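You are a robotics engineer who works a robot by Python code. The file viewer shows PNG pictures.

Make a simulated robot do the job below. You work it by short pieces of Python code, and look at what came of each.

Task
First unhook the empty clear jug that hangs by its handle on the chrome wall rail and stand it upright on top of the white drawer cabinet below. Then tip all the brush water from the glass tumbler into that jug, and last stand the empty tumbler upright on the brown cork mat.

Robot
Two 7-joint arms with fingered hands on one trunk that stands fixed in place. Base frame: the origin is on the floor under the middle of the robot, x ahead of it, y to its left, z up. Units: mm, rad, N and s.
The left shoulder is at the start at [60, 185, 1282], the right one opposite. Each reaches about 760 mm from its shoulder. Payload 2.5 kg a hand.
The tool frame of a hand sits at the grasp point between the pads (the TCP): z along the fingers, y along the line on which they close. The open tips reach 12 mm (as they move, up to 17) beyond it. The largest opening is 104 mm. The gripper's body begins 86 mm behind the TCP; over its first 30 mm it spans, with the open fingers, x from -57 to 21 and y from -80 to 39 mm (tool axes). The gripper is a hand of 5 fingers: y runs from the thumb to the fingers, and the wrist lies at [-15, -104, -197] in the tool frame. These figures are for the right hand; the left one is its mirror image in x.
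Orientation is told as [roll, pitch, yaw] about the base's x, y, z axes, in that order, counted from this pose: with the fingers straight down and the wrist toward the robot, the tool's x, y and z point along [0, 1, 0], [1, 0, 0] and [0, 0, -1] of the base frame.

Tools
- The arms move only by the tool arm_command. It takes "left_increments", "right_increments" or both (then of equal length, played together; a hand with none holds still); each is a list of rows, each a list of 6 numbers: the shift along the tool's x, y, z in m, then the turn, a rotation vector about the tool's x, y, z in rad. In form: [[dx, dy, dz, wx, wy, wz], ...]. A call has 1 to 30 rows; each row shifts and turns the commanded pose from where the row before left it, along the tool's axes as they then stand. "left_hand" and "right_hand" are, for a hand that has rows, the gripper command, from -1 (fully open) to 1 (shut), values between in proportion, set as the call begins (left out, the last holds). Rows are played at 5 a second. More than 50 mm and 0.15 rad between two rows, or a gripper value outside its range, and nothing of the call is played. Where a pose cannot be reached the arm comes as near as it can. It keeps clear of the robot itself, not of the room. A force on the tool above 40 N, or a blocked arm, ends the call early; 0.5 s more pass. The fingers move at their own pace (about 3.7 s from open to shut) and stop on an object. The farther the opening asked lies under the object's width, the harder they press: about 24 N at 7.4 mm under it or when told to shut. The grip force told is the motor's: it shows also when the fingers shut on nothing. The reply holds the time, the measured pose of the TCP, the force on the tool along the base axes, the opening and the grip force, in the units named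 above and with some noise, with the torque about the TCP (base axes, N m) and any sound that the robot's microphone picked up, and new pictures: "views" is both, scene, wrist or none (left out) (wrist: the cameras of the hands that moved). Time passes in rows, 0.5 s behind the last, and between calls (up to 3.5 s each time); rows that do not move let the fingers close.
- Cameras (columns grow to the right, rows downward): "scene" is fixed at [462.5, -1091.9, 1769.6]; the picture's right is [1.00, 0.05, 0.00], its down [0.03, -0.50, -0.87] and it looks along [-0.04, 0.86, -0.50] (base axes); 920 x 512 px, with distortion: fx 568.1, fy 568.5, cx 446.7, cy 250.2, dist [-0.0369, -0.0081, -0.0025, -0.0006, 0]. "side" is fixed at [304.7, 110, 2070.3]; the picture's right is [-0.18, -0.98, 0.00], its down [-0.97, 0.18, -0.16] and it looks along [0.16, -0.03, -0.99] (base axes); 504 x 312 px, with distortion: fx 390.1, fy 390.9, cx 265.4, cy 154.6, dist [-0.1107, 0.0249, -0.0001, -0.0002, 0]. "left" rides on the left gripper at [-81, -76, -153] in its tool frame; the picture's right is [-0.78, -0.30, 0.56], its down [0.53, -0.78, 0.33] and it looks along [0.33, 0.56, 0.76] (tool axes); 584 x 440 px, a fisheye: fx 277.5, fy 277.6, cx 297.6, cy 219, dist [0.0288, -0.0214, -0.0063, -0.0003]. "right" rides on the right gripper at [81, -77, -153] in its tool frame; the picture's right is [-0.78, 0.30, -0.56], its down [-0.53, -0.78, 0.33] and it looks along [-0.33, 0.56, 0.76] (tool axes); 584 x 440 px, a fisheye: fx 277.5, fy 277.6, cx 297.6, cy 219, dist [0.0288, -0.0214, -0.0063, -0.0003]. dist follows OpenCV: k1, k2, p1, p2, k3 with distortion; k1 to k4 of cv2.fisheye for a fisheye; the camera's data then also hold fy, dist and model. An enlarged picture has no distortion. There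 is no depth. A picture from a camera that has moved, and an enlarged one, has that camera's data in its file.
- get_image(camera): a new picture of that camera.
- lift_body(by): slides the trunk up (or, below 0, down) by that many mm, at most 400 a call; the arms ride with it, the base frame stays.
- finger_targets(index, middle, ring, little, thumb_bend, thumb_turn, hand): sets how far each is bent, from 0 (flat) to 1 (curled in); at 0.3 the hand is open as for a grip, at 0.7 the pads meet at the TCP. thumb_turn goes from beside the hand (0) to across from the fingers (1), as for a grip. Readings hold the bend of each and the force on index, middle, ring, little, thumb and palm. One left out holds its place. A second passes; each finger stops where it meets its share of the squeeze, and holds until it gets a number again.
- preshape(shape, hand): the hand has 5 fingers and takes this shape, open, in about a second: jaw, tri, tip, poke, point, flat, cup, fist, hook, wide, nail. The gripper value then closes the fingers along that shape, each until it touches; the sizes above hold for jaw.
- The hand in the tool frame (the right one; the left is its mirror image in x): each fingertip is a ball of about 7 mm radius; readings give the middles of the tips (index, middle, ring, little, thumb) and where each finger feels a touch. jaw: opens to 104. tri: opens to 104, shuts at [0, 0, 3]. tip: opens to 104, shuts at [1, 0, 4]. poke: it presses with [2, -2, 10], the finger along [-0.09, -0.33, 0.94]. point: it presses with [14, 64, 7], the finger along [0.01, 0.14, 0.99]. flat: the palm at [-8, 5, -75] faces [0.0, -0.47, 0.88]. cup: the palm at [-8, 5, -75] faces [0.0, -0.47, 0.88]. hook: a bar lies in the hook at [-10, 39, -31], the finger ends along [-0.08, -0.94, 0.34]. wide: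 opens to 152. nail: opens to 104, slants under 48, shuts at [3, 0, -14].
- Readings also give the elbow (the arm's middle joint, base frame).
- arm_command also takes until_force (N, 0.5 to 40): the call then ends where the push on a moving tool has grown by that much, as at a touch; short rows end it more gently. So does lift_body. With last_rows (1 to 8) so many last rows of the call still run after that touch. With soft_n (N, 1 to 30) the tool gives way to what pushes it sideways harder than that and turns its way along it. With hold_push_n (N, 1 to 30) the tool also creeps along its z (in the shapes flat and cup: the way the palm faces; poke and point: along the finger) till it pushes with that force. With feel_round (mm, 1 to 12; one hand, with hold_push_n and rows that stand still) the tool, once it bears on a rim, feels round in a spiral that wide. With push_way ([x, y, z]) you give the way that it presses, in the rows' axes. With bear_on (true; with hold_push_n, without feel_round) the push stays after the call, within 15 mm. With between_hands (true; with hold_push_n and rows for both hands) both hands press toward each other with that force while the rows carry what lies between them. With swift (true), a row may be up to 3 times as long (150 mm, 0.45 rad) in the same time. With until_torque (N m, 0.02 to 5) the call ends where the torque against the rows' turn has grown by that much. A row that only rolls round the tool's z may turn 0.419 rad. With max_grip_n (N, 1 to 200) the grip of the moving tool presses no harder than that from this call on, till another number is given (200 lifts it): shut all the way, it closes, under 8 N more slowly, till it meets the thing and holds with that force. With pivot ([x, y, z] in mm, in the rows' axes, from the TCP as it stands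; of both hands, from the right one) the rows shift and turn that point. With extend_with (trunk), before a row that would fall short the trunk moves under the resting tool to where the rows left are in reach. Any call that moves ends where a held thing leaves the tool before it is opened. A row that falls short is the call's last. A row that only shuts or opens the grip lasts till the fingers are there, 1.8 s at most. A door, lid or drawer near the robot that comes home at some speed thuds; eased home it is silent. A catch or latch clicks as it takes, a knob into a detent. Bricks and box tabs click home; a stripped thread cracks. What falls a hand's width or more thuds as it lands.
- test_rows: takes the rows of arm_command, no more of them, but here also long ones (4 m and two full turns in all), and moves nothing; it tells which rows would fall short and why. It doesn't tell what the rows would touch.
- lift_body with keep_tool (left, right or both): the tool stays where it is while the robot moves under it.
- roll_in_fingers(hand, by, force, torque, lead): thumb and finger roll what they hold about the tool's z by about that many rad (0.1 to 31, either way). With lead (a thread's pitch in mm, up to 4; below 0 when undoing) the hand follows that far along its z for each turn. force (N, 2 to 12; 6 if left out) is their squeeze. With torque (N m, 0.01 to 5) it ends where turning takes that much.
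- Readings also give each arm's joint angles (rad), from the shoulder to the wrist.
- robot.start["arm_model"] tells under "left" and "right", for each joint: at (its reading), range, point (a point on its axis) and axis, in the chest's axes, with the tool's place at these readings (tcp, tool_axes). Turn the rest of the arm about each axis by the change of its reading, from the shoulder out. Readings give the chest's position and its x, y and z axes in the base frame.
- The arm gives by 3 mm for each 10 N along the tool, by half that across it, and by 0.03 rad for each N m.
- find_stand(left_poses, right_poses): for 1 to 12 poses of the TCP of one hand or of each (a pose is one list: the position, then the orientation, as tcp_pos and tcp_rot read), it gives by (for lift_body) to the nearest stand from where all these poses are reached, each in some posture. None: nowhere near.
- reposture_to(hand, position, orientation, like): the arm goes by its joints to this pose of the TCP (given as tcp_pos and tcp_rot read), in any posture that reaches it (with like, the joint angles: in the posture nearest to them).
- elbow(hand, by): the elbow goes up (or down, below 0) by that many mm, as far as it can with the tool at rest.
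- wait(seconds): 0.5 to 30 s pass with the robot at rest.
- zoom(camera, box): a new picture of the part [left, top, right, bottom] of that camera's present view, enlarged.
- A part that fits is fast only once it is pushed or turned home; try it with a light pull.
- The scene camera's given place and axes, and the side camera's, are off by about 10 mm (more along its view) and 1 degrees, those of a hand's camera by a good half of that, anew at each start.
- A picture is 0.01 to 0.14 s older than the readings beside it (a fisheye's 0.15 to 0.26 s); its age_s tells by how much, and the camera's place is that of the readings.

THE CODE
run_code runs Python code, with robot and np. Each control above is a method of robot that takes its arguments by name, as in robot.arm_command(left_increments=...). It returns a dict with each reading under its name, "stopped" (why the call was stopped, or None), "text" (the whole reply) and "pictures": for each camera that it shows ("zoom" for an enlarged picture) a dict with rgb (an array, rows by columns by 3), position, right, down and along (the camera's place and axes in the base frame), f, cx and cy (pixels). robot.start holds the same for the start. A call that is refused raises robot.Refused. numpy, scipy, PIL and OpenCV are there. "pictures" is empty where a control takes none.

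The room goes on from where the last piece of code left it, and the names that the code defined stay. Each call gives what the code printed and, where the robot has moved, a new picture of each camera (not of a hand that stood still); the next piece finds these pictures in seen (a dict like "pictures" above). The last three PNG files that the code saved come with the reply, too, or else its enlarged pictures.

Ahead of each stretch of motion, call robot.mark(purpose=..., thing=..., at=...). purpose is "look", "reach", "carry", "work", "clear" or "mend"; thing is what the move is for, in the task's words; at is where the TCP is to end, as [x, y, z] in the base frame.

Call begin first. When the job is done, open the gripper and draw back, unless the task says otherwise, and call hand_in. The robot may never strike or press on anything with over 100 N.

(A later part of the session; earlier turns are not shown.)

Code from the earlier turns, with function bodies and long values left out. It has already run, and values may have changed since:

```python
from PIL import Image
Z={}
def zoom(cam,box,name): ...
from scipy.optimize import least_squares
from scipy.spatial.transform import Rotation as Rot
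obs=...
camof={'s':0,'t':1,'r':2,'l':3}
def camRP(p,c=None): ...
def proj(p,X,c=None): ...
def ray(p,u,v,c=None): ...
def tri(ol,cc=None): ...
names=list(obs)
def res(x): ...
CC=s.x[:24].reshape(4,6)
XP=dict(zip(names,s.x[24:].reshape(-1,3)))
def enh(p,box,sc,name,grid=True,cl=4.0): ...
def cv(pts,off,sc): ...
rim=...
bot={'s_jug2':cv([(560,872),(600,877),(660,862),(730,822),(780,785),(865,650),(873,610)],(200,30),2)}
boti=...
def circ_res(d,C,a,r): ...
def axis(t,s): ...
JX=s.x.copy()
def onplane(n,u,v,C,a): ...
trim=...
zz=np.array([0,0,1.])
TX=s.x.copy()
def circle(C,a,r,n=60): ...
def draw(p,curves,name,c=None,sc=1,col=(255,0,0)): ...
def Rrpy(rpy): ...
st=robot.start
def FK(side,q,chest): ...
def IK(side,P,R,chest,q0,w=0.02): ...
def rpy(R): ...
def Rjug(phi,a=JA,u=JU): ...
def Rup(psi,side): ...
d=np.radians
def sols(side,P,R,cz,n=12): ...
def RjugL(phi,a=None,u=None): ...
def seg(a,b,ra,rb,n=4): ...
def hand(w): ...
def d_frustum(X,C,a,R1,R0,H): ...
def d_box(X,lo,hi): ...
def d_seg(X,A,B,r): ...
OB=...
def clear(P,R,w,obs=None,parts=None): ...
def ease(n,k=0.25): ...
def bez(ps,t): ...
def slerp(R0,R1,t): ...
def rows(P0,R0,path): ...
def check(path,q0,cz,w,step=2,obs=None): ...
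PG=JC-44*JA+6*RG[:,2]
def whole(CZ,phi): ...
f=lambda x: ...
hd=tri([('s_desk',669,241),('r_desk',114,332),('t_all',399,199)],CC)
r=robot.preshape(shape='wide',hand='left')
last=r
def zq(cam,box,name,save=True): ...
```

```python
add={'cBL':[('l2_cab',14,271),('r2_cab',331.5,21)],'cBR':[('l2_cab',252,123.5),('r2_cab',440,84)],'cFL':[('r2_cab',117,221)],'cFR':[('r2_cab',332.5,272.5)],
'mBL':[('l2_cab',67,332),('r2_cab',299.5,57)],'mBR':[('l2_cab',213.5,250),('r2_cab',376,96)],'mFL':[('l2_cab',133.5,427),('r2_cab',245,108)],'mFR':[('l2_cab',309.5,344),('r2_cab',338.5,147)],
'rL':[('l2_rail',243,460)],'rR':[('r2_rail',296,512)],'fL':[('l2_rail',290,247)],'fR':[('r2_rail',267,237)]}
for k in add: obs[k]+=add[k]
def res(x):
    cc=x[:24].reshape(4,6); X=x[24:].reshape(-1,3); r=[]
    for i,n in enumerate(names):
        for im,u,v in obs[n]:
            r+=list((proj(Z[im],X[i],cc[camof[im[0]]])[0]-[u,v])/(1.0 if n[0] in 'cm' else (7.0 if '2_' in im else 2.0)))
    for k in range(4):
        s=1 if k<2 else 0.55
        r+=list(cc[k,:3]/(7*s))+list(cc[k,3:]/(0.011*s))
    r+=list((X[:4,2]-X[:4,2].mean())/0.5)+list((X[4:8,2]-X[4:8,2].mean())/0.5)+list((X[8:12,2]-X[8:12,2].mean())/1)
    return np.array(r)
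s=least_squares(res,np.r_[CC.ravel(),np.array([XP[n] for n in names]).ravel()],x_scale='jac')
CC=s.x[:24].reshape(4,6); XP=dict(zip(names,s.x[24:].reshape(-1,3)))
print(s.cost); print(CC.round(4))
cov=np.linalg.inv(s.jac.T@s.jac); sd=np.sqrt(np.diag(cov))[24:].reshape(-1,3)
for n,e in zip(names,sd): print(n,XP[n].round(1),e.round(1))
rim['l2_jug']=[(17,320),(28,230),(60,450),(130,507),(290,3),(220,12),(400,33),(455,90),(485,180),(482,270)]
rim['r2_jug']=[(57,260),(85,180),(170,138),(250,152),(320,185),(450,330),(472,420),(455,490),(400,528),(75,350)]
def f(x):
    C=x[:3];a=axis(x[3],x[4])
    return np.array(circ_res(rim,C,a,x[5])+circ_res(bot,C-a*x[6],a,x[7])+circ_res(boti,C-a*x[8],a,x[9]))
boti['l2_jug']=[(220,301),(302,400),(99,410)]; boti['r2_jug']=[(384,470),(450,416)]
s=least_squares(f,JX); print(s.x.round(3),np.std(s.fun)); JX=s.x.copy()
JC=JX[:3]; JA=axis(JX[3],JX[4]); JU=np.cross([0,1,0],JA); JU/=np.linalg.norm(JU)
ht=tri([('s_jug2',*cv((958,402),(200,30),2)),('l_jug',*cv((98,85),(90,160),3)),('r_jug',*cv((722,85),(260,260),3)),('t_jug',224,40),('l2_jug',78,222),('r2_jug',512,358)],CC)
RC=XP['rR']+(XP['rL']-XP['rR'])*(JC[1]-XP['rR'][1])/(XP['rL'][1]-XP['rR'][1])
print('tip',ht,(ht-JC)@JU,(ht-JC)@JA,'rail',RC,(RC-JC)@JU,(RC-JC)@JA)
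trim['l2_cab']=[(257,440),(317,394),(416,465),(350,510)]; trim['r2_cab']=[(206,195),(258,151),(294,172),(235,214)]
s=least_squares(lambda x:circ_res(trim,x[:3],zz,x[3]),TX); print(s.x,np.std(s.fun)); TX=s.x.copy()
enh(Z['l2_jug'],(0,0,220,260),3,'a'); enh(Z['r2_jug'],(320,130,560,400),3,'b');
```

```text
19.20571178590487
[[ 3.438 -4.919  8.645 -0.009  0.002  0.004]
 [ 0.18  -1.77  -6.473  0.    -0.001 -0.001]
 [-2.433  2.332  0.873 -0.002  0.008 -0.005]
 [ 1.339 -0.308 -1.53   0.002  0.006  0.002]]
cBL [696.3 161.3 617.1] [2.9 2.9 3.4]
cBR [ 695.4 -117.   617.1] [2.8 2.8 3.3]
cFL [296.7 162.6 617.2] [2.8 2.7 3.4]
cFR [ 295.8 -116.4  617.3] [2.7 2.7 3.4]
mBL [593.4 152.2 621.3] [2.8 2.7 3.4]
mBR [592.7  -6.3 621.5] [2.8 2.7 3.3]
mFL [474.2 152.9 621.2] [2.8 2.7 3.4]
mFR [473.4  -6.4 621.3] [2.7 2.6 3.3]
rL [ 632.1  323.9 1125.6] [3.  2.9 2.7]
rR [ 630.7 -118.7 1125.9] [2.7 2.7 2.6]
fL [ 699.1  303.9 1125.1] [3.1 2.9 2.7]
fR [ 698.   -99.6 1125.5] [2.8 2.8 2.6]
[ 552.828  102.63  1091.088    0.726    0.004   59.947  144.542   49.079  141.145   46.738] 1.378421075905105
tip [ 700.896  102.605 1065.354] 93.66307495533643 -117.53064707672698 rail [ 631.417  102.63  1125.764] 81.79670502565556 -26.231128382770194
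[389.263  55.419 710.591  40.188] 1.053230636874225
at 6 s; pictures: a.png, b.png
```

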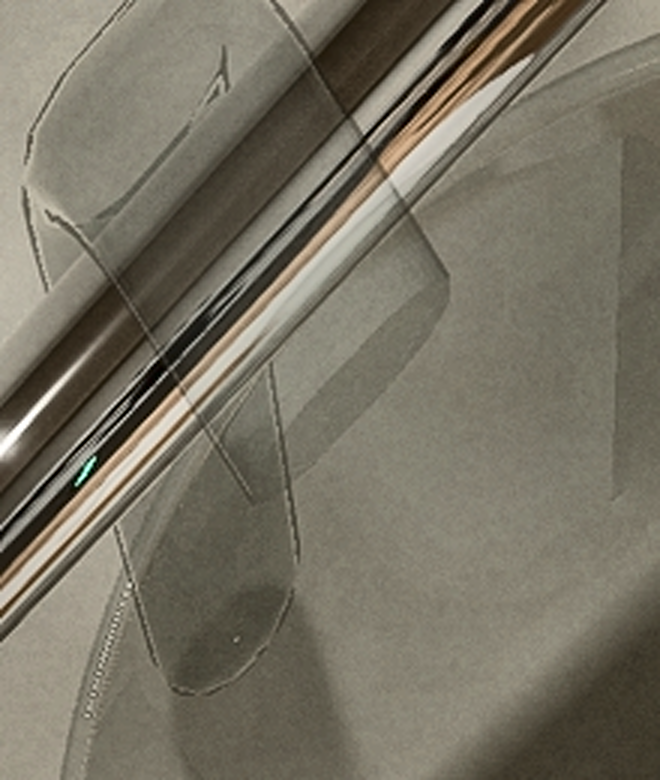

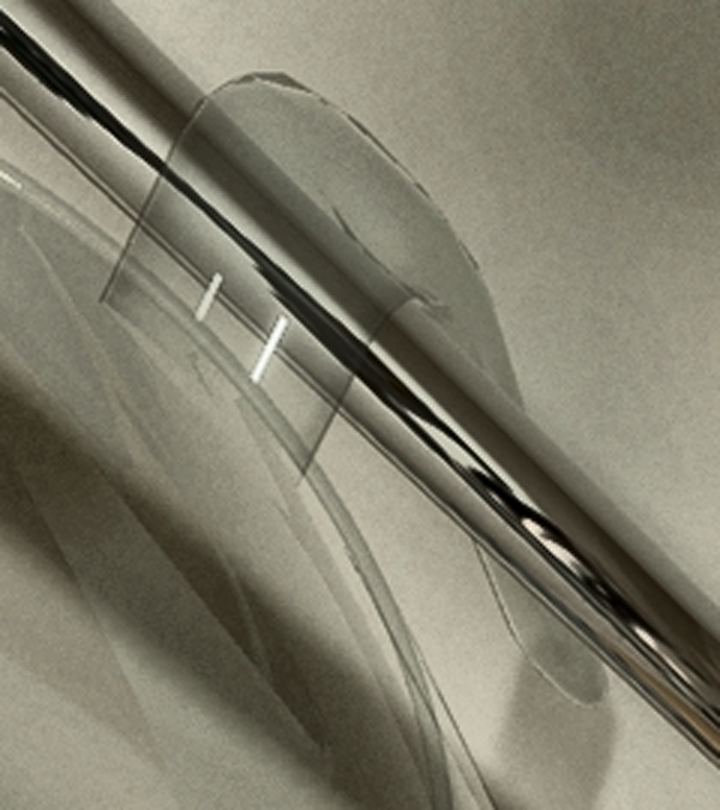

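```python
OB['cab']=lambda X:d_box(X,[296,-117,0],[696,163,618]); OB['wall']=lambda X:700-X[:,0]
def cur(r=None):
    r=r or last; return np.array(r['left_tcp_pos']),Rrpy(r['left_tcp_rot'])
def brief(r):
    print('stopped:',r['stopped'])
    for l in r['text'].split('\n'):
        if not l.startswith('right_') and not l.startswith('chest axes') and not l.startswith('trunk'): print(l)
def go(path,start=None,**kw):
    global last,CMD
    P0,R0=start or cur()
    last=robot.arm_command(left_increments=rows(P0,R0,path),**kw)
    CMD=path[-1]
    brief(last)
    P,R=cur(); print('err',(P-path[-1][0]).round(1),Rot.from_matrix(R@path[-1][1].T).as_rotvec().round(3))
    return last
CZ=886.
RG=RjugL(d(33)); PG=JC-44*JA+6*RG[:,2]-2*RG[:,1]
P0,R0=cur()
PRE=PG-80*RG[:,2]
path1=[(bez([P0,P0+[0,-5,-50],PRE-60*RG[:,2],PRE],t),slerp(R0,RG,t)) for t in ease(22)]
q=check(path1,last['left_joint angles'],CZ,152)
rw=rows(P0,R0,path1+[(PG,RG),(PG+125*JA+9*JU,RG)])
print(np.linalg.norm(np.array(rw)[:,3:],axis=1).max())
t=robot.test_rows(left_increments=rw); print(t['text'])
if t['text'].startswith('every row'):
    robot.mark(purpose="reach",thing="empty clear jug",at=[float(v) for v in PG])
    go(path1)
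```

```text
0 [ 442.  246. 1067.] [ 2.29  0.67 -1.15  1.09  1.41 -2.    0.41] 0.0 [ 222.  338. 1040.] {'jug': (73, 'fingers')}
2 [ 443.  244. 1058.] [ 2.23  0.78 -1.08  1.26  1.45 -1.93  0.54] 0.0 [ 216.  362. 1018.] {'jug': (75, 'fingers')}
4 [ 446.  239. 1045.] [ 2.11  0.96 -1.    1.5   1.51 -1.74  0.73] 0.0 [200. 396. 982.] {'jug': (76, 'fingers')}
6 [ 453.  229. 1031.] [ 1.95  1.14 -0.94  1.74  1.54 -1.46  0.91] 0.0 [173. 424. 944.] {'jug': (76, 'fingers')}
8 [ 463.  218. 1020.] [ 1.79  1.32 -0.94  1.95  1.49 -1.11  1.1 ] 0.0 [139. 442. 916.] {'jug': (75, 'fingers')}
10 [ 474.  204. 1011.] [ 1.65  1.44 -0.99  2.12  1.26 -0.75  1.42] 0.0 [111. 450. 901.] {'jug': (73, 'fingers')}
12 [ 487.  189. 1005.] [ 1.45  1.46 -1.01  2.22  0.64 -0.55  2.05] 0.0 [107. 451. 891.] {'jug': (71, 'fingers')}
14 [ 501.  174. 1003.] [ 1.16  1.35 -0.9   2.26 -0.07 -0.63  2.67] 0.0 [134. 445. 867.] {'jug': (68, 'fingers')}
16 [ 515.  160. 1005.] [ 0.98  1.12 -0.84  2.21 -0.51 -0.79  2.94] 0.0 [175. 422. 824.] {'jug': (64, 'fingers')}
18 [ 527.  148. 1010.] [ 0.8   0.82 -0.7   2.1  -0.81 -0.83  3.  ] 0.0 [210. 374. 763.] {'jug': (59, 'fingers')}
20 [ 534.  142. 1015.] [ 0.69  0.56 -0.55  2.01 -1.01 -0.74  3.  ] 0.0 [223. 320. 717.] {'jug': (57, 'fingers')}
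21 [ 535.  141. 1016.] [ 0.68  0.52 -0.52  2.   -1.04 -0.72  3.  ] 0.0 [224. 311. 711.] {'jug': (56, 'fingers')}
0.12113934379964017
every row is in reach
left fingertips at the last pose, as now bent (base frame): [[531.0, 174.0, 1186.0], [542.0, 171.0, 1174.0], [552.0, 175.0, 1160.0], [548.0, 177.0, 1134.0], [467.0, 36.0, 1122.0]]
stopped: None
time_s: 11.3
left_tcp_pos: [536.9, 140.5, 1013.8]
left_tcp_rot: [-2.208, -0.37, 1.119]
left_contact_force: [0.0, -0.6, -0.1]
left_moment: [-0.03, 0.01, 0.02]
left_width: 151.9
left_finger_force: 0.1
left_shape: wide
left_bend: [0.14, 0.16, 0.13, 0.0, 0.0, 1.0]
left_finger forces: [0.0, 0.1, 0.0, 0.0, 0.0, 0.0]
left_fingertips: [[-5.7, 82.2, -15.2], [11.3, 82.6, -14.1], [28.5, 83.7, -16.6], [45.7, 77.1, -36.9], [0.2, -84.0, -15.1]]
left_joint angles: [0.675, 0.515, -0.518, 1.986, -1.051, -0.712, 3.005]
left_elbow: [222.2, 310.5, 713.3]
left joints allow a turn about the tool's z of: [0.175, -2.618]
chest position: [-0.2, 1.1, 887.9]
err [ 2.  -0.6 -2.3] [0.004 0.002 0.004]
at 11 s; pictures: scene, left, side
```

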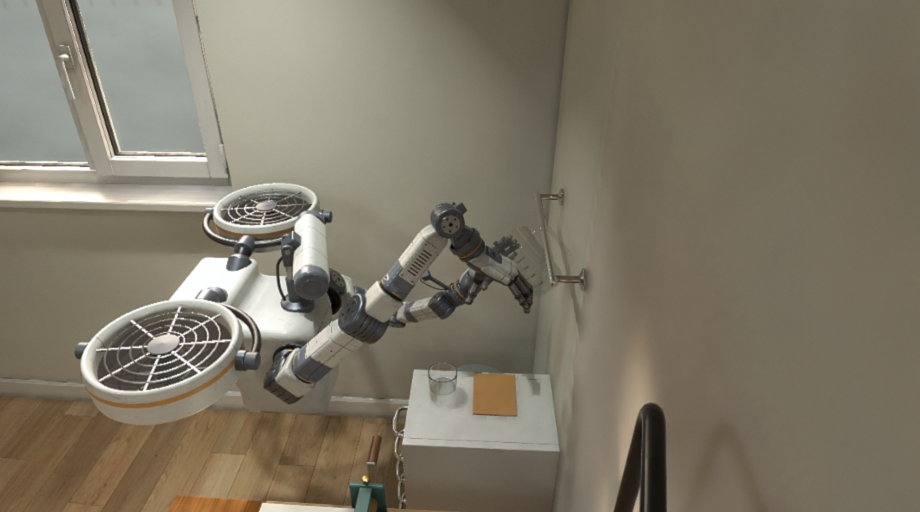

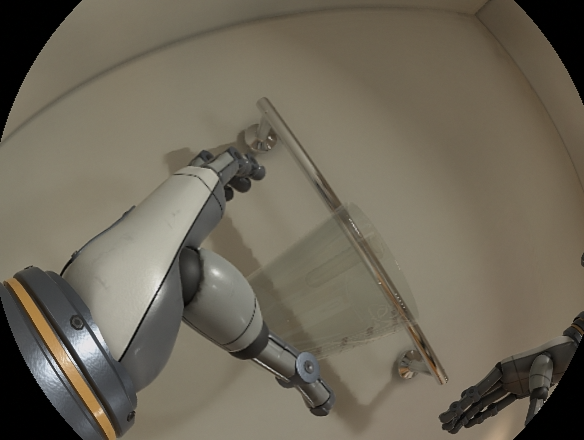

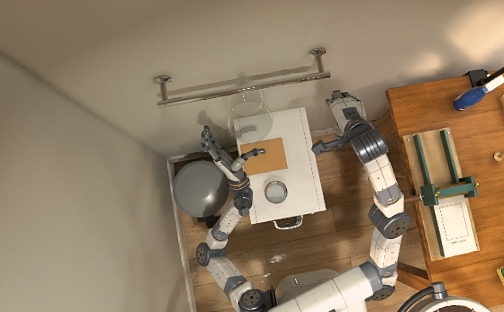

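```python
Rs0=Rrpy(st['left_tcp_rot'])
def ccL(r=None):
    R=cur(r)[1]@Rs0.T; return np.r_[R@CC[3,:3],R@CC[3,3:]]
p=zq('left',[200,80,470,420],'l3',False)
P,R=cur()
def jugcurves(C,a): return [circle(C,a,60,90),circle(C-44*a,a,56.5,40),circle(C-144.5*a,a,49,60)]
draw(p,jugcurves(JC,JA)+[np.linspace(XP['rL'],XP['rR'],40),P+np.array(last['left_fingertips'])@R.T,XP['fL'][None],XP['fR'][None]],'a',ccL(),sc=2)
p=zq('side',[185,70,305,200],'t3',False)
draw(p,jugcurves(JC,JA)+[P+np.array(last['left_fingertips'])@R.T],'b',CC[1],sc=2)
```

```text
at 11 s; pictures: a.png, b.png
```

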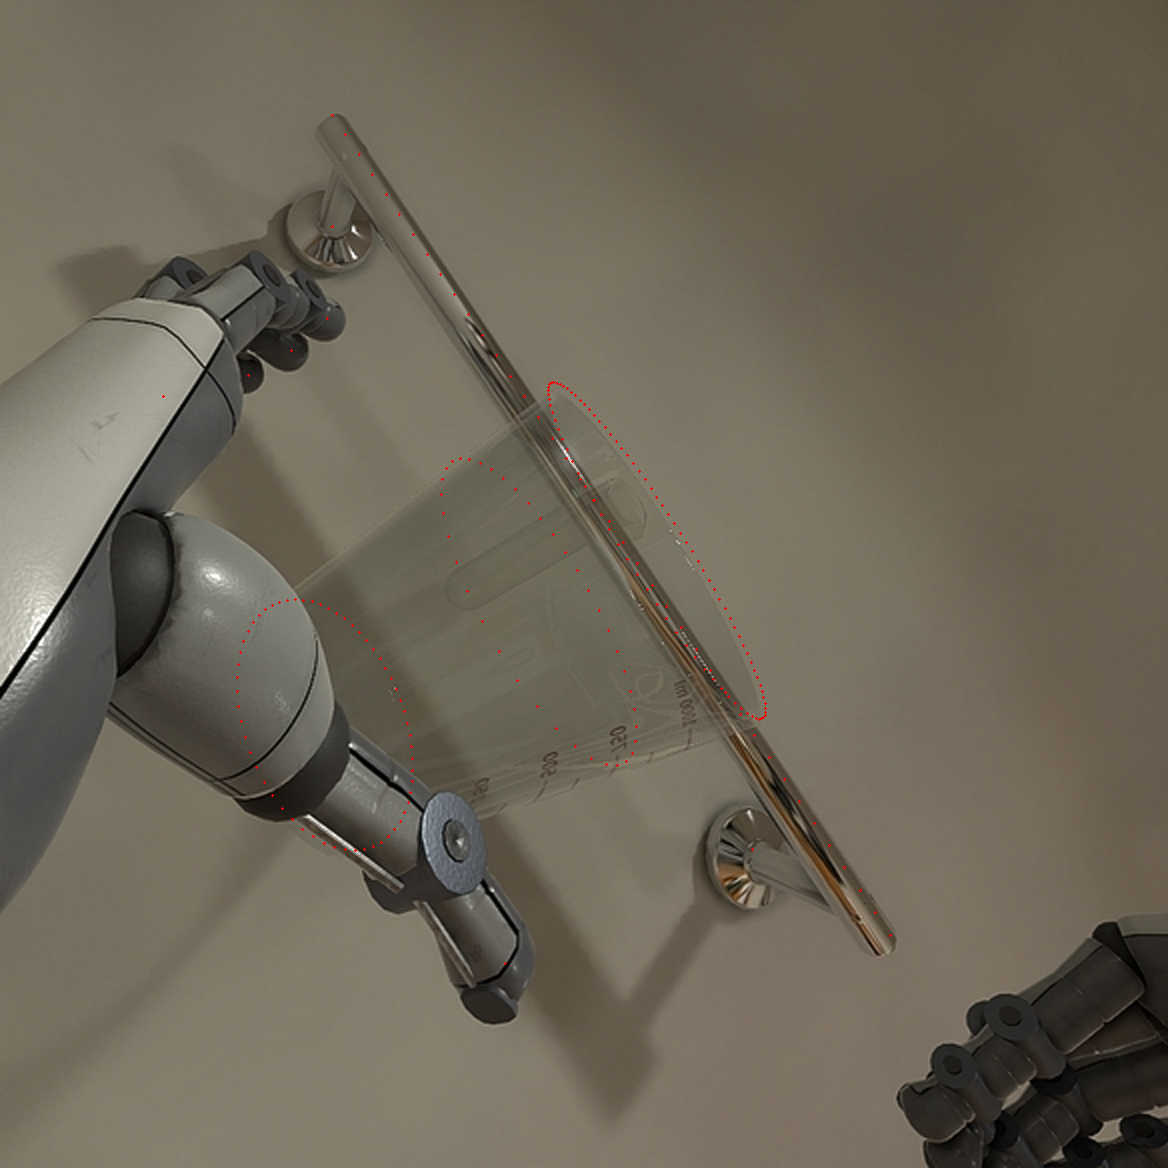

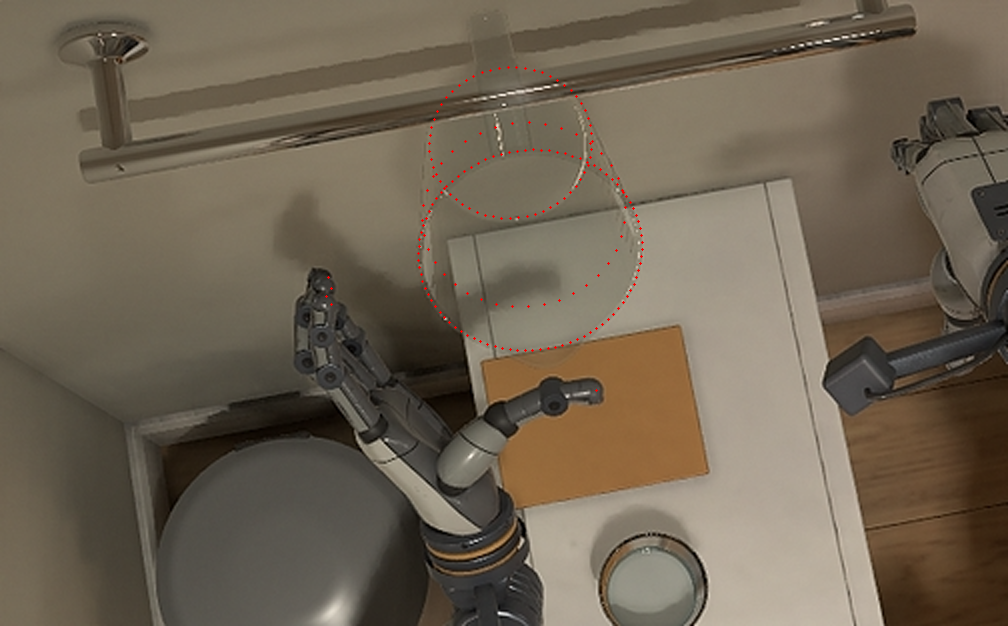

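```python
PG2=PG-2*JA+[0,-1.5,0]
P0,R0=cur()
path2=[(bez([P0,PG2],t),slerp(R0,RG,t)) for t in ease(8,0.4)]
go(path2)
zq('side',[200,65,300,165],'t4'); zq('right',[0,0,230,190],'r4'); zq('scene',[470,205,590,320],'s4');
```

```text
stopped: None
time_s: 13.4
left_tcp_pos: [580.0, 94.8, 1059.9]
left_tcp_rot: [-2.211, -0.364, 1.108]
left_contact_force: [-15.7, 0.4, -6.3]
left_moment: [-0.04, 0.39, -0.04]
left_width: 151.9
left_finger_force: 0.1
left_shape: wide
left_bend: [0.14, 0.16, 0.13, 0.0, 0.0, 1.0]
left_finger forces: [0.0, 0.0, 0.0, 0.1, 14.3, 0.0]
left_fingertips: [[-5.7, 82.2, -15.2], [11.3, 82.6, -14.1], [28.5, 83.7, -16.6], [45.7, 77.1, -36.9], [-2.3, -83.9, -14.8]]
left_touch: [-, -, -, -, [1.9, -38.5, -47.7]]
left_joint angles: [0.843, 0.19, -0.435, 1.745, -1.016, -0.562, 2.77]
left_elbow: [270.5, 228.5, 723.1]
left joints allow a turn about the tool's z of: [0.175, -3.142]
chest position: [-1.1, 0.1, 886.3]
err [-6.3 -1.2  0.6] [-0.002  0.002 -0.008]
at 13 s; pictures: scene, left, side, t4.png, r4.png, s4.png
```

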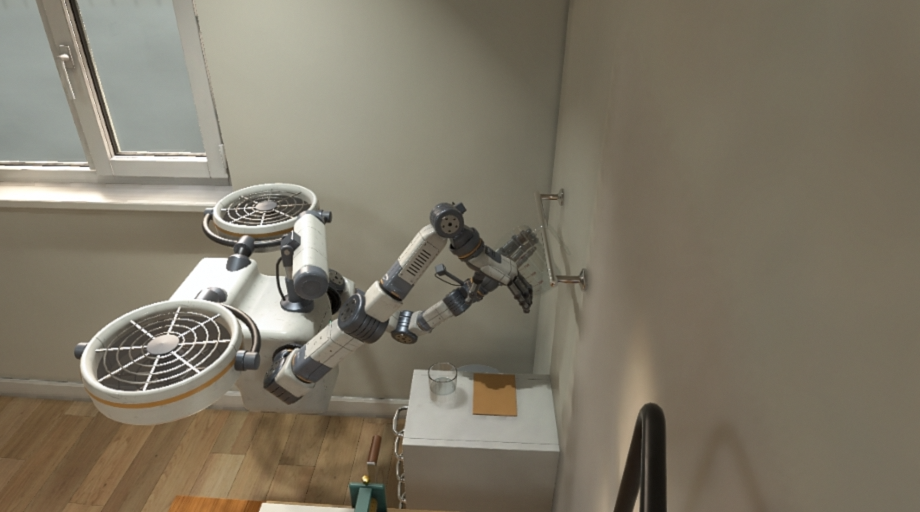

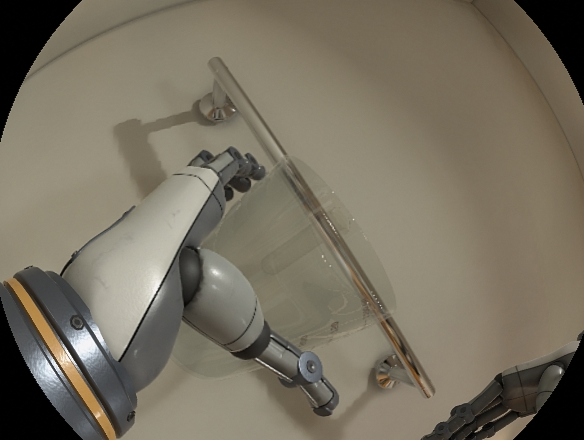

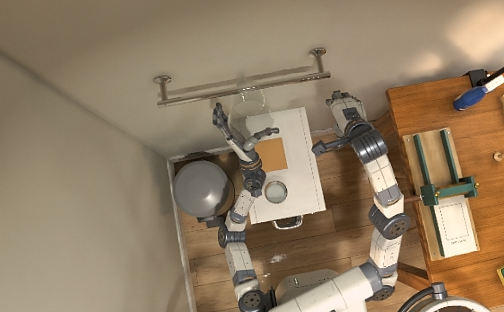

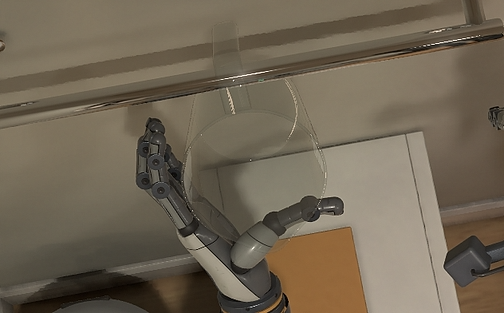

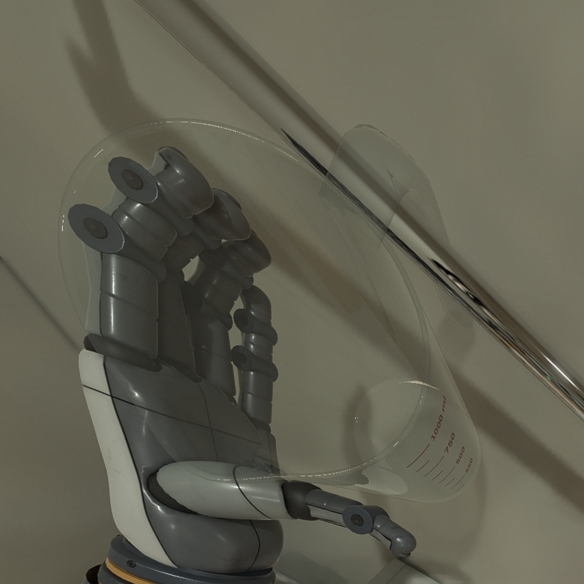

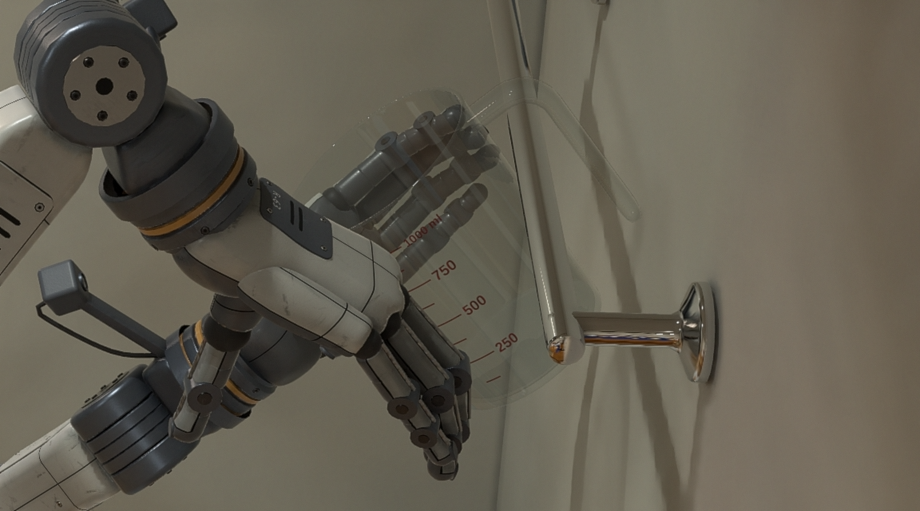

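```python
p=zq('left',[160,130,420,390],'l4',False)
enh(Z['r4'],(30,90,520,540),2,'a'); enh(Z['t4'],(120,10,360,290),3,'b'); enh(Z['l4'],(0,0,584,584),1.6,'c');
```

```text
at 13 s; pictures: a.png, b.png, c.png
```

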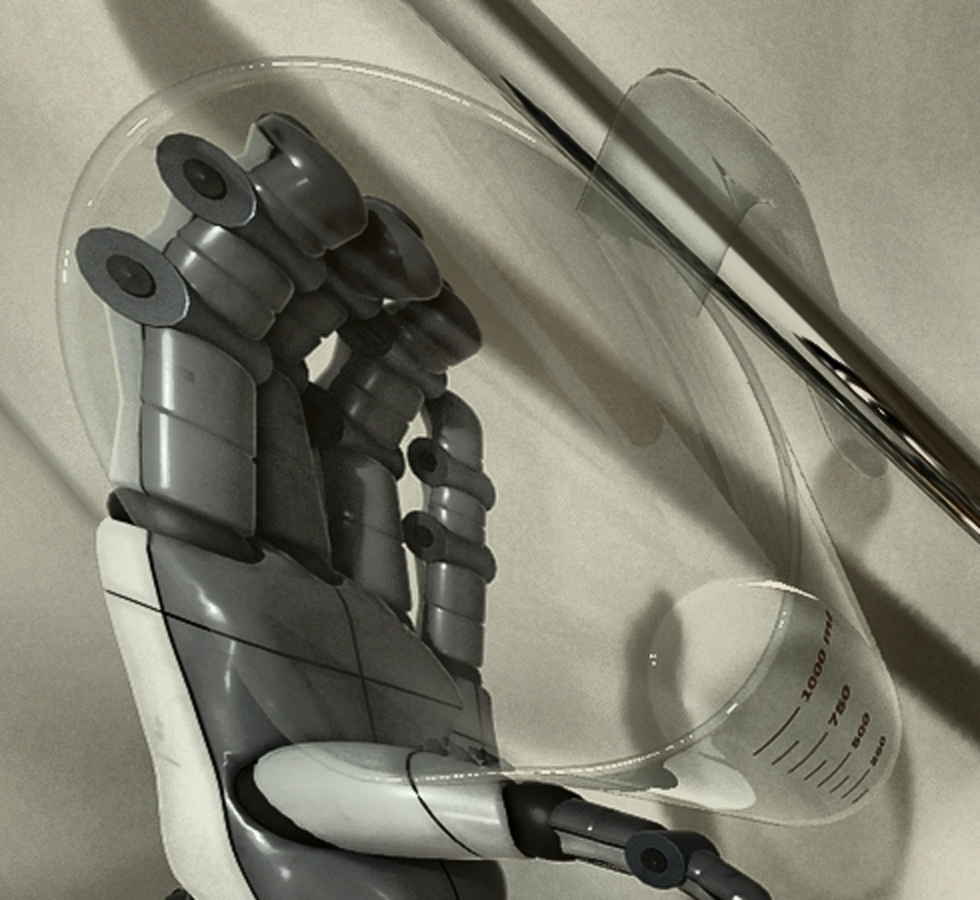

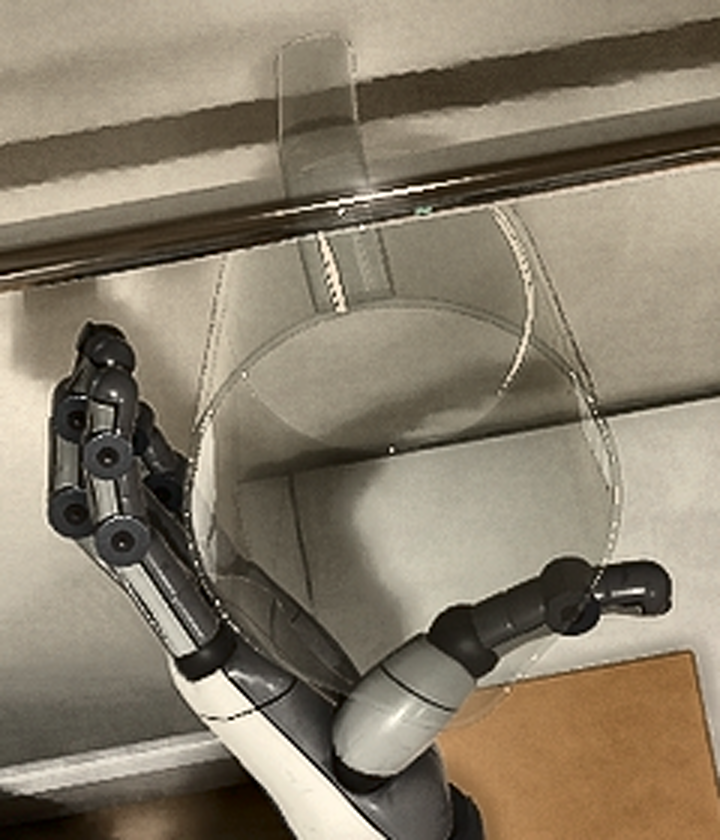

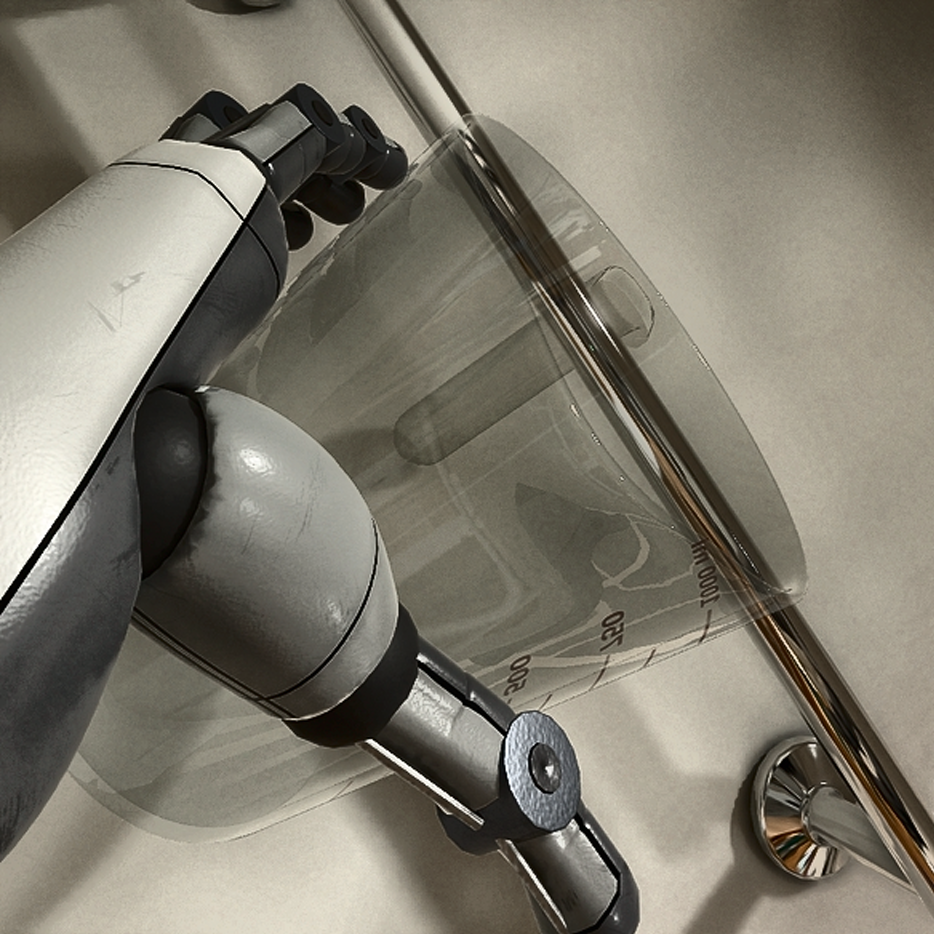

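```python
def fitjug(rim_,boti_,x0,bot_={}):
    def f(x):
        C=x[:3];a=axis(x[3],x[4])
        return np.array(circ_res(rim_,C,a,59.9)+circ_res(boti_,C-a*141.1,a,46.7)+circ_res(bot_,C-a*144.5,a,49))
    s=least_squares(f,x0); print(s.x,np.std(s.fun))
    return s.x[:3],axis(*s.x[3:])
C4,A4=fitjug({'r4':cv([(56,280),(110,135),(290,57),(440,87),(540,138),(760,385),(800,540),(780,660),(700,740),(75,410)],(30,90),2),
 't4':cv([(187,510),(240,368),(390,297),(540,338),(622,500),(600,590),(220,615)],(120,10),3)},
 {'r4':cv([(652,660),(780,586),(700,587)],(30,90),2),'t4':cv([(392,450),(528,300),(500,215),(245,378)],(120,10),3)},JX[:5])
P,R=cur()
print('moved',C4-JC,(C4-JC)@JU,(C4-JC)@JA)
print('in tool',R.T@(C4-P),R.T@A4)
h4=tri([('r4',*cv((872,465),(30,90),2)),('t4',*cv((315,36),(120,10),3)),('s4',634,215)],CC); print(h4)
```

```text
[ 553.627  101.102 1096.487    0.688    0.03 ] 0.9228632371685959
moved [ 0.8   -1.528  5.399] 4.182193663431773 3.5010292592598793
in tool [-44.949   7.293   0.547] [-0.999  0.035  0.02 ]
[ 699.096  100.861 1069.224]
at 13 s; pictures: none, as the robot has not moved
```

```python
CMD=(PG2+np.array([-2,0.6,2.3]),Rot.from_rotvec([-0.004,-0.002,-0.004]).as_matrix()@RG)
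AX=JC-47*JA+np.array([0,-1.5,0])
def gp(phi,oy,oz):
    R=RjugL(d(phi)); return AX-R@np.array([0,oy,oz]),R
print(CMD[1].T@(AX-CMD[0]))
path=[gp(32.5,4.5,-2),gp(31,7,2),gp(27,7,3),gp(22,6.5,2),gp(17,5.5,1),gp(13,4.5,-0.5),gp(11,4,-1.5),gp(10,4,-2)]
PG,RG=path[-1]
PU=PG+125*JA+9*JU
RP=Rup(d(-105),'left'); PP=np.array([550,-61,715.])
rest=[(PU,RG)]+[(bez([PU,PU+[-80,0,0],[430,20,900],PP+[0,0,140],PP],t),slerp(RG,RP,min(1,t*1.2))) for t in np.linspace(0,1,13)[1:]]
t=robot.test_rows(left_increments=rows(*CMD,path+rest)); print(t['text'])
q=check(path,last['left_joint angles'],CZ,152)
q=check(rest,q,CZ,120,1,{k:v for k,v in OB.items() if k!='jug'})
```

```text
[ 4.018  1.504 -5.726]
every row is in reach
left fingertips at the last pose, as now bent (base frame): [[634.0, -68.0, 721.0], [634.0, -70.0, 704.0], [636.0, -66.0, 687.0], [635.0, -45.0, 670.0], [473.0, -25.0, 717.0]]
0 [ 583.   96. 1055.] [ 0.83  0.18 -0.43  1.73 -1.06 -0.56  2.8 ] 0.0 [270. 224. 720.] {'jug': (5, 'fingers'), 'rail': (34, 'fingers'), 'wall': (67, 'fingers')}
2 [ 580.   96. 1052.] [ 0.81  0.1  -0.43  1.73 -1.18 -0.65  2.82] 0.0 [268. 203. 714.] {'jug': (8, 'fingers'), 'rail': (47, 'fingers'), 'wall': (76, 'fingers')}
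4 [ 582.   96. 1054.] [ 0.85 -0.03 -0.46  1.64 -1.36 -0.83  2.88] 0.0 [274. 168. 721.] {'jug': (7, 'fingers'), 'rail': (58, 'fingers')}
6 [ 585.   97. 1056.] [ 0.89 -0.1  -0.46  1.56 -1.45 -0.94  2.92] 0.0 [279. 149. 731.] {'jug': (6, 'fingers'), 'rail': (63, 'fingers')}
7 [ 585.   97. 1057.] [ 0.9  -0.11 -0.46  1.54 -1.47 -0.95  2.93] 0.0 [280. 146. 733.] {'jug': (5, 'fingers'), 'rail': (64, 'fingers')}
0 [ 509.   97. 1156.] [ 1.05 -0.19 -0.43  1.81 -1.19 -1.06  2.42] 0.0 [298. 127. 771.] {}
1 [ 486.   94. 1147.] [ 1.   -0.11 -0.43  2.04 -0.88 -1.09  2.21] 0.0 [295. 148. 756.] {}
2 [ 469.   86. 1122.] [ 0.92 -0.01 -0.42  2.22 -0.61 -1.13  2.12] 0.0 [286. 174. 738.] {}
3 [ 460.   73. 1086.] [ 0.82  0.1  -0.4   2.34 -0.38 -1.11  2.1 ] 0.0 [270. 204. 716.] {}
4 [ 458.   57. 1045.] [ 0.7   0.22 -0.38  2.39 -0.17 -1.01  2.11] 0.0 [246. 237. 696.] {}
5 [ 463.   38. 1001.] [ 0.6   0.35 -0.38  2.37  0.02 -0.84  2.12] 0.0 [221. 272. 686.] {}
6 [472.  19. 957.] [ 0.57  0.49 -0.43  2.28  0.21 -0.63  2.11] 0.0 [205. 306. 692.] {}
7 [486.  -1. 915.] [ 0.64  0.64 -0.58  2.12  0.4  -0.4   2.08] 0.0 [206. 337. 717.] {}
8 [502. -19. 874.] [ 0.89  0.77 -0.93  1.92  0.59 -0.12  2.1 ] 0.0 [226. 362. 767.] {}
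9 [519. -36. 835.] [ 0.68  0.44 -0.53  1.67  1.66 -0.57  0.75] 0.0 [229. 291. 703.] {'tum': (68, 'wrist')}
10 [534. -49. 798.] [ 0.76  0.32 -0.5   1.36  1.83 -0.83  0.48] 0.0 [251. 260. 710.] {'wall': (78, 'fingers'), 'tum': (70, 'wrist')}
11 [546. -58. 758.] [ 0.74  0.24 -0.48  1.21  1.87 -0.86  0.3 ] 0.0 [251. 240. 702.] {'wall': (67, 'fingers'), 'cab': (70, 'wrist'), 'tum': (56, 'wrist')}
12 [550. -61. 715.] [ 0.71  0.17 -0.45  1.05  1.92 -0.9   0.11] 0.0 [248. 223. 695.] {'wall': (62, 'fingers'), 'cab': (27, 'wrist'), 'tum': (53, 'wrist')}
at 13 s; pictures: scene, side
```

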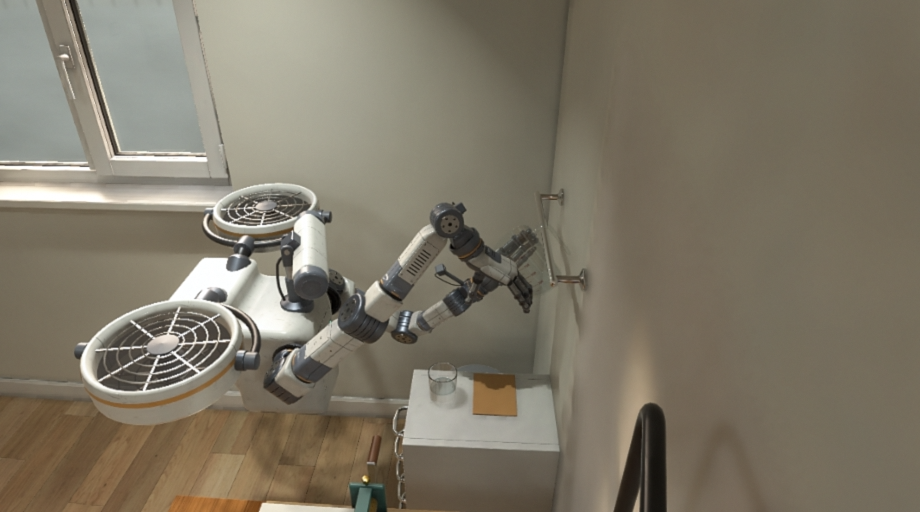

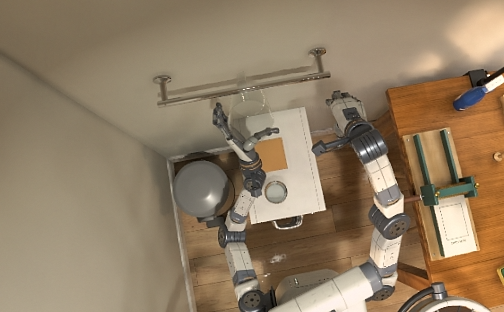

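```python
robot.mark(purpose="reach",thing="empty clear jug",at=[float(v) for v in PG])
go(path,CMD)
zq('side',[200,65,300,165],'t5',False); zq('right',[0,0,230,190],'r5',False)
enh(Z['r5'],(30,90,520,540),2,'a'); enh(Z['t5'],(120,10,400,290),3,'b');
```

```text
stopped: None
time_s: 15.5
left_tcp_pos: [585.6, 97.0, 1056.3]
left_tcp_rot: [-2.292, -0.114, 1.434]
left_contact_force: [0.2, -0.6, 0.3]
left_moment: [-0.03, -0.01, 0.01]
left_width: 151.9
left_finger_force: 0.2
left_shape: wide
left_bend: [0.14, 0.16, 0.13, 0.0, 0.0, 1.0]
left_finger forces: [0.1, 0.0, 0.1, 0.0, 0.0, 0.1]
left_fingertips: [[-5.7, 82.2, -15.2], [11.3, 82.6, -14.1], [28.5, 83.7, -16.6], [45.7, 77.1, -36.9], [-0.3, -82.7, -15.0]]
left_joint angles: [0.925, -0.04, -0.545, 1.543, -1.403, -1.03, 2.957]
left_elbow: [284.6, 165.5, 738.2]
left joints allow a turn about the tool's z of: [6.283, -1.222]
chest position: [0.6, -0.6, 887.6]
err [ 0.6  0.4 -0.5] [ 0.001 -0.003 -0.003]
at 15 s; pictures: scene, left, side, a.png, b.png
```

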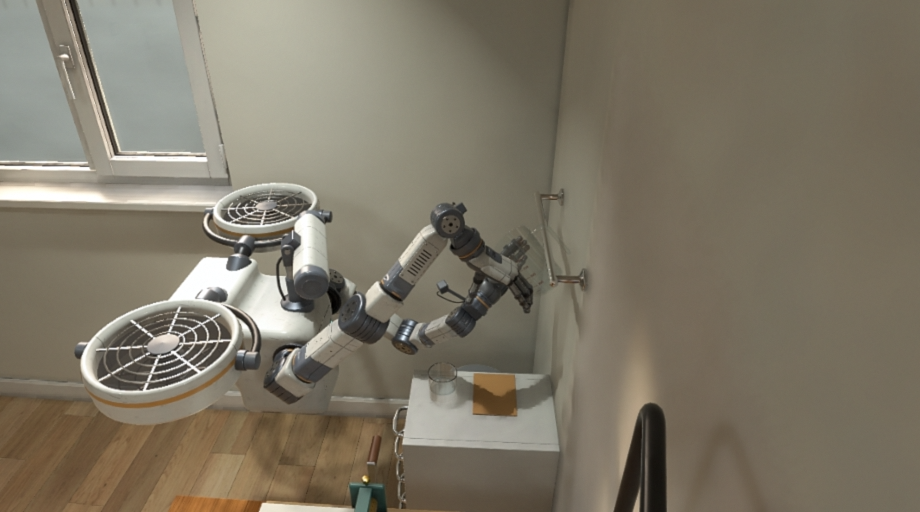

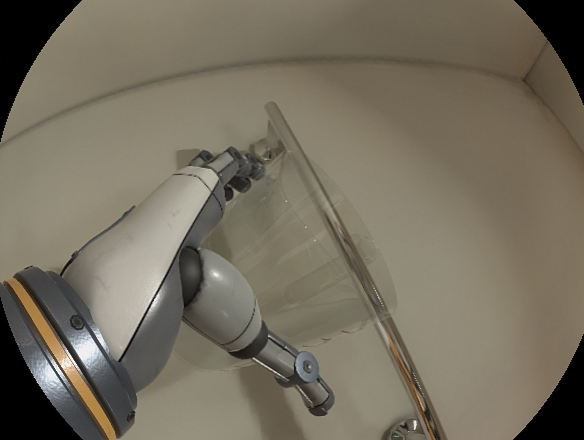

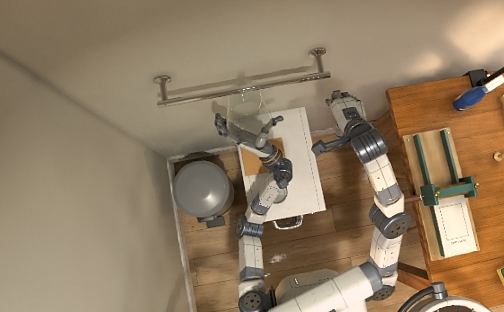

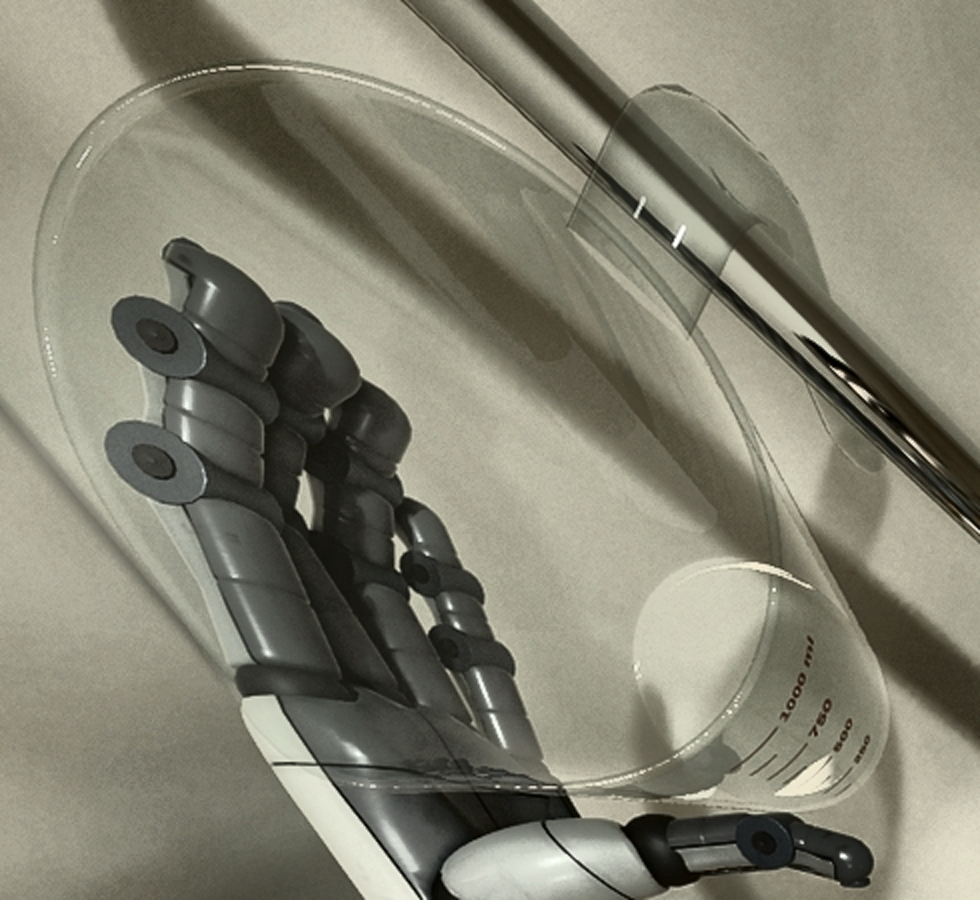

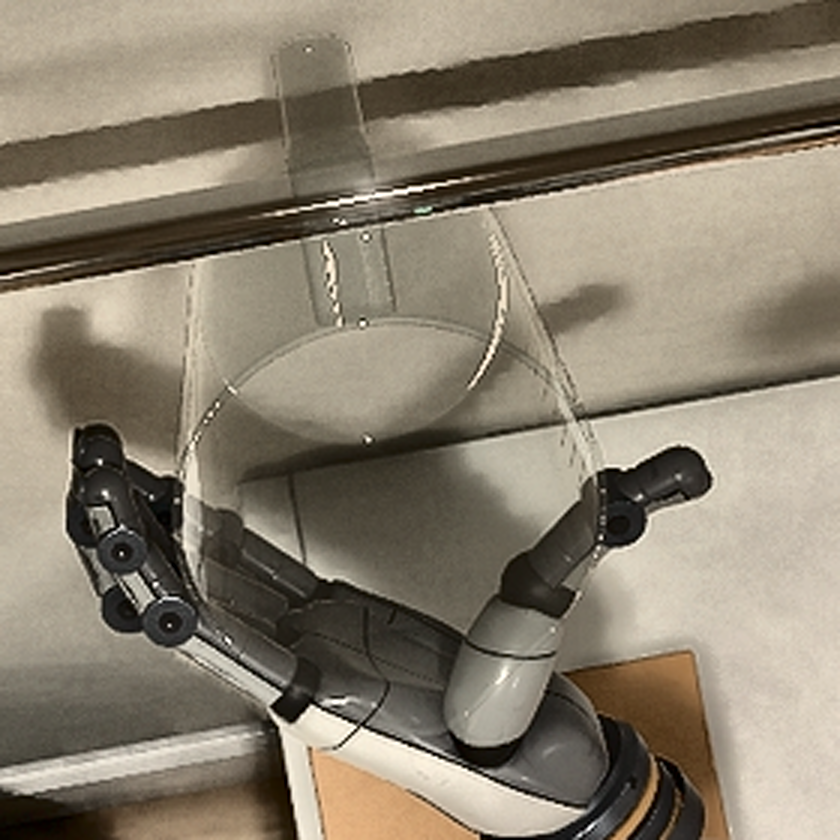

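```python
go([CMD]*3,CMD,left_hand=1,max_grip_n=15)
zq('side',[200,65,300,165],'t6',False); zq('right',[0,0,230,190],'r6',False); zq('scene',[470,205,590,320],'s6')
enh(Z['r6'],(30,90,520,540),2,'a'); enh(Z['t6'],(120,10,400,290),3,'b');
```

```text
stopped: None
time_s: 18.4
left_tcp_pos: [585.3, 96.9, 1056.0]
left_tcp_rot: [-2.293, -0.116, 1.431]
left_contact_force: [-1.7, -0.4, 0.2]
left_mean force: [-0.67, 0.09, -0.09]
left_moment: [0.0, 0.04, -0.01]
left_width: 114.3
left_finger_force: 10.4
left_shape: wide
left_bend: [0.31, 0.31, 0.33, 0.33, 0.11, 0.96]
left_finger forces: [3.0, 3.1, 0.7, 0.9, 9.0, 0.0]
left_fingertips: [[-6.3, 60.8, 0.8], [10.6, 57.4, 4.0], [28.6, 55.6, 0.1], [42.4, 54.0, -16.5], [-1.6, -64.4, -1.8]]
left_touch: [[-7.9, 53.2, -13.2], [11.0, 51.6, 3.9], [27.1, 50.2, 0.0], [43.3, 40.0, -31.2], [-1.5, -58.2, -10.6]]
left_joint angles: [0.923, -0.038, -0.543, 1.546, -1.401, -1.026, 2.955]
left_elbow: [284.6, 165.5, 738.2]
left joints allow a turn about the tool's z of: [6.283, -1.222]
chest position: [0.6, -0.5, 887.5]
err [ 0.3  0.3 -0.8] [ 0.003 -0.004 -0.006]
at 18 s; pictures: scene, left, side, s6.png, a.png, b.png
```

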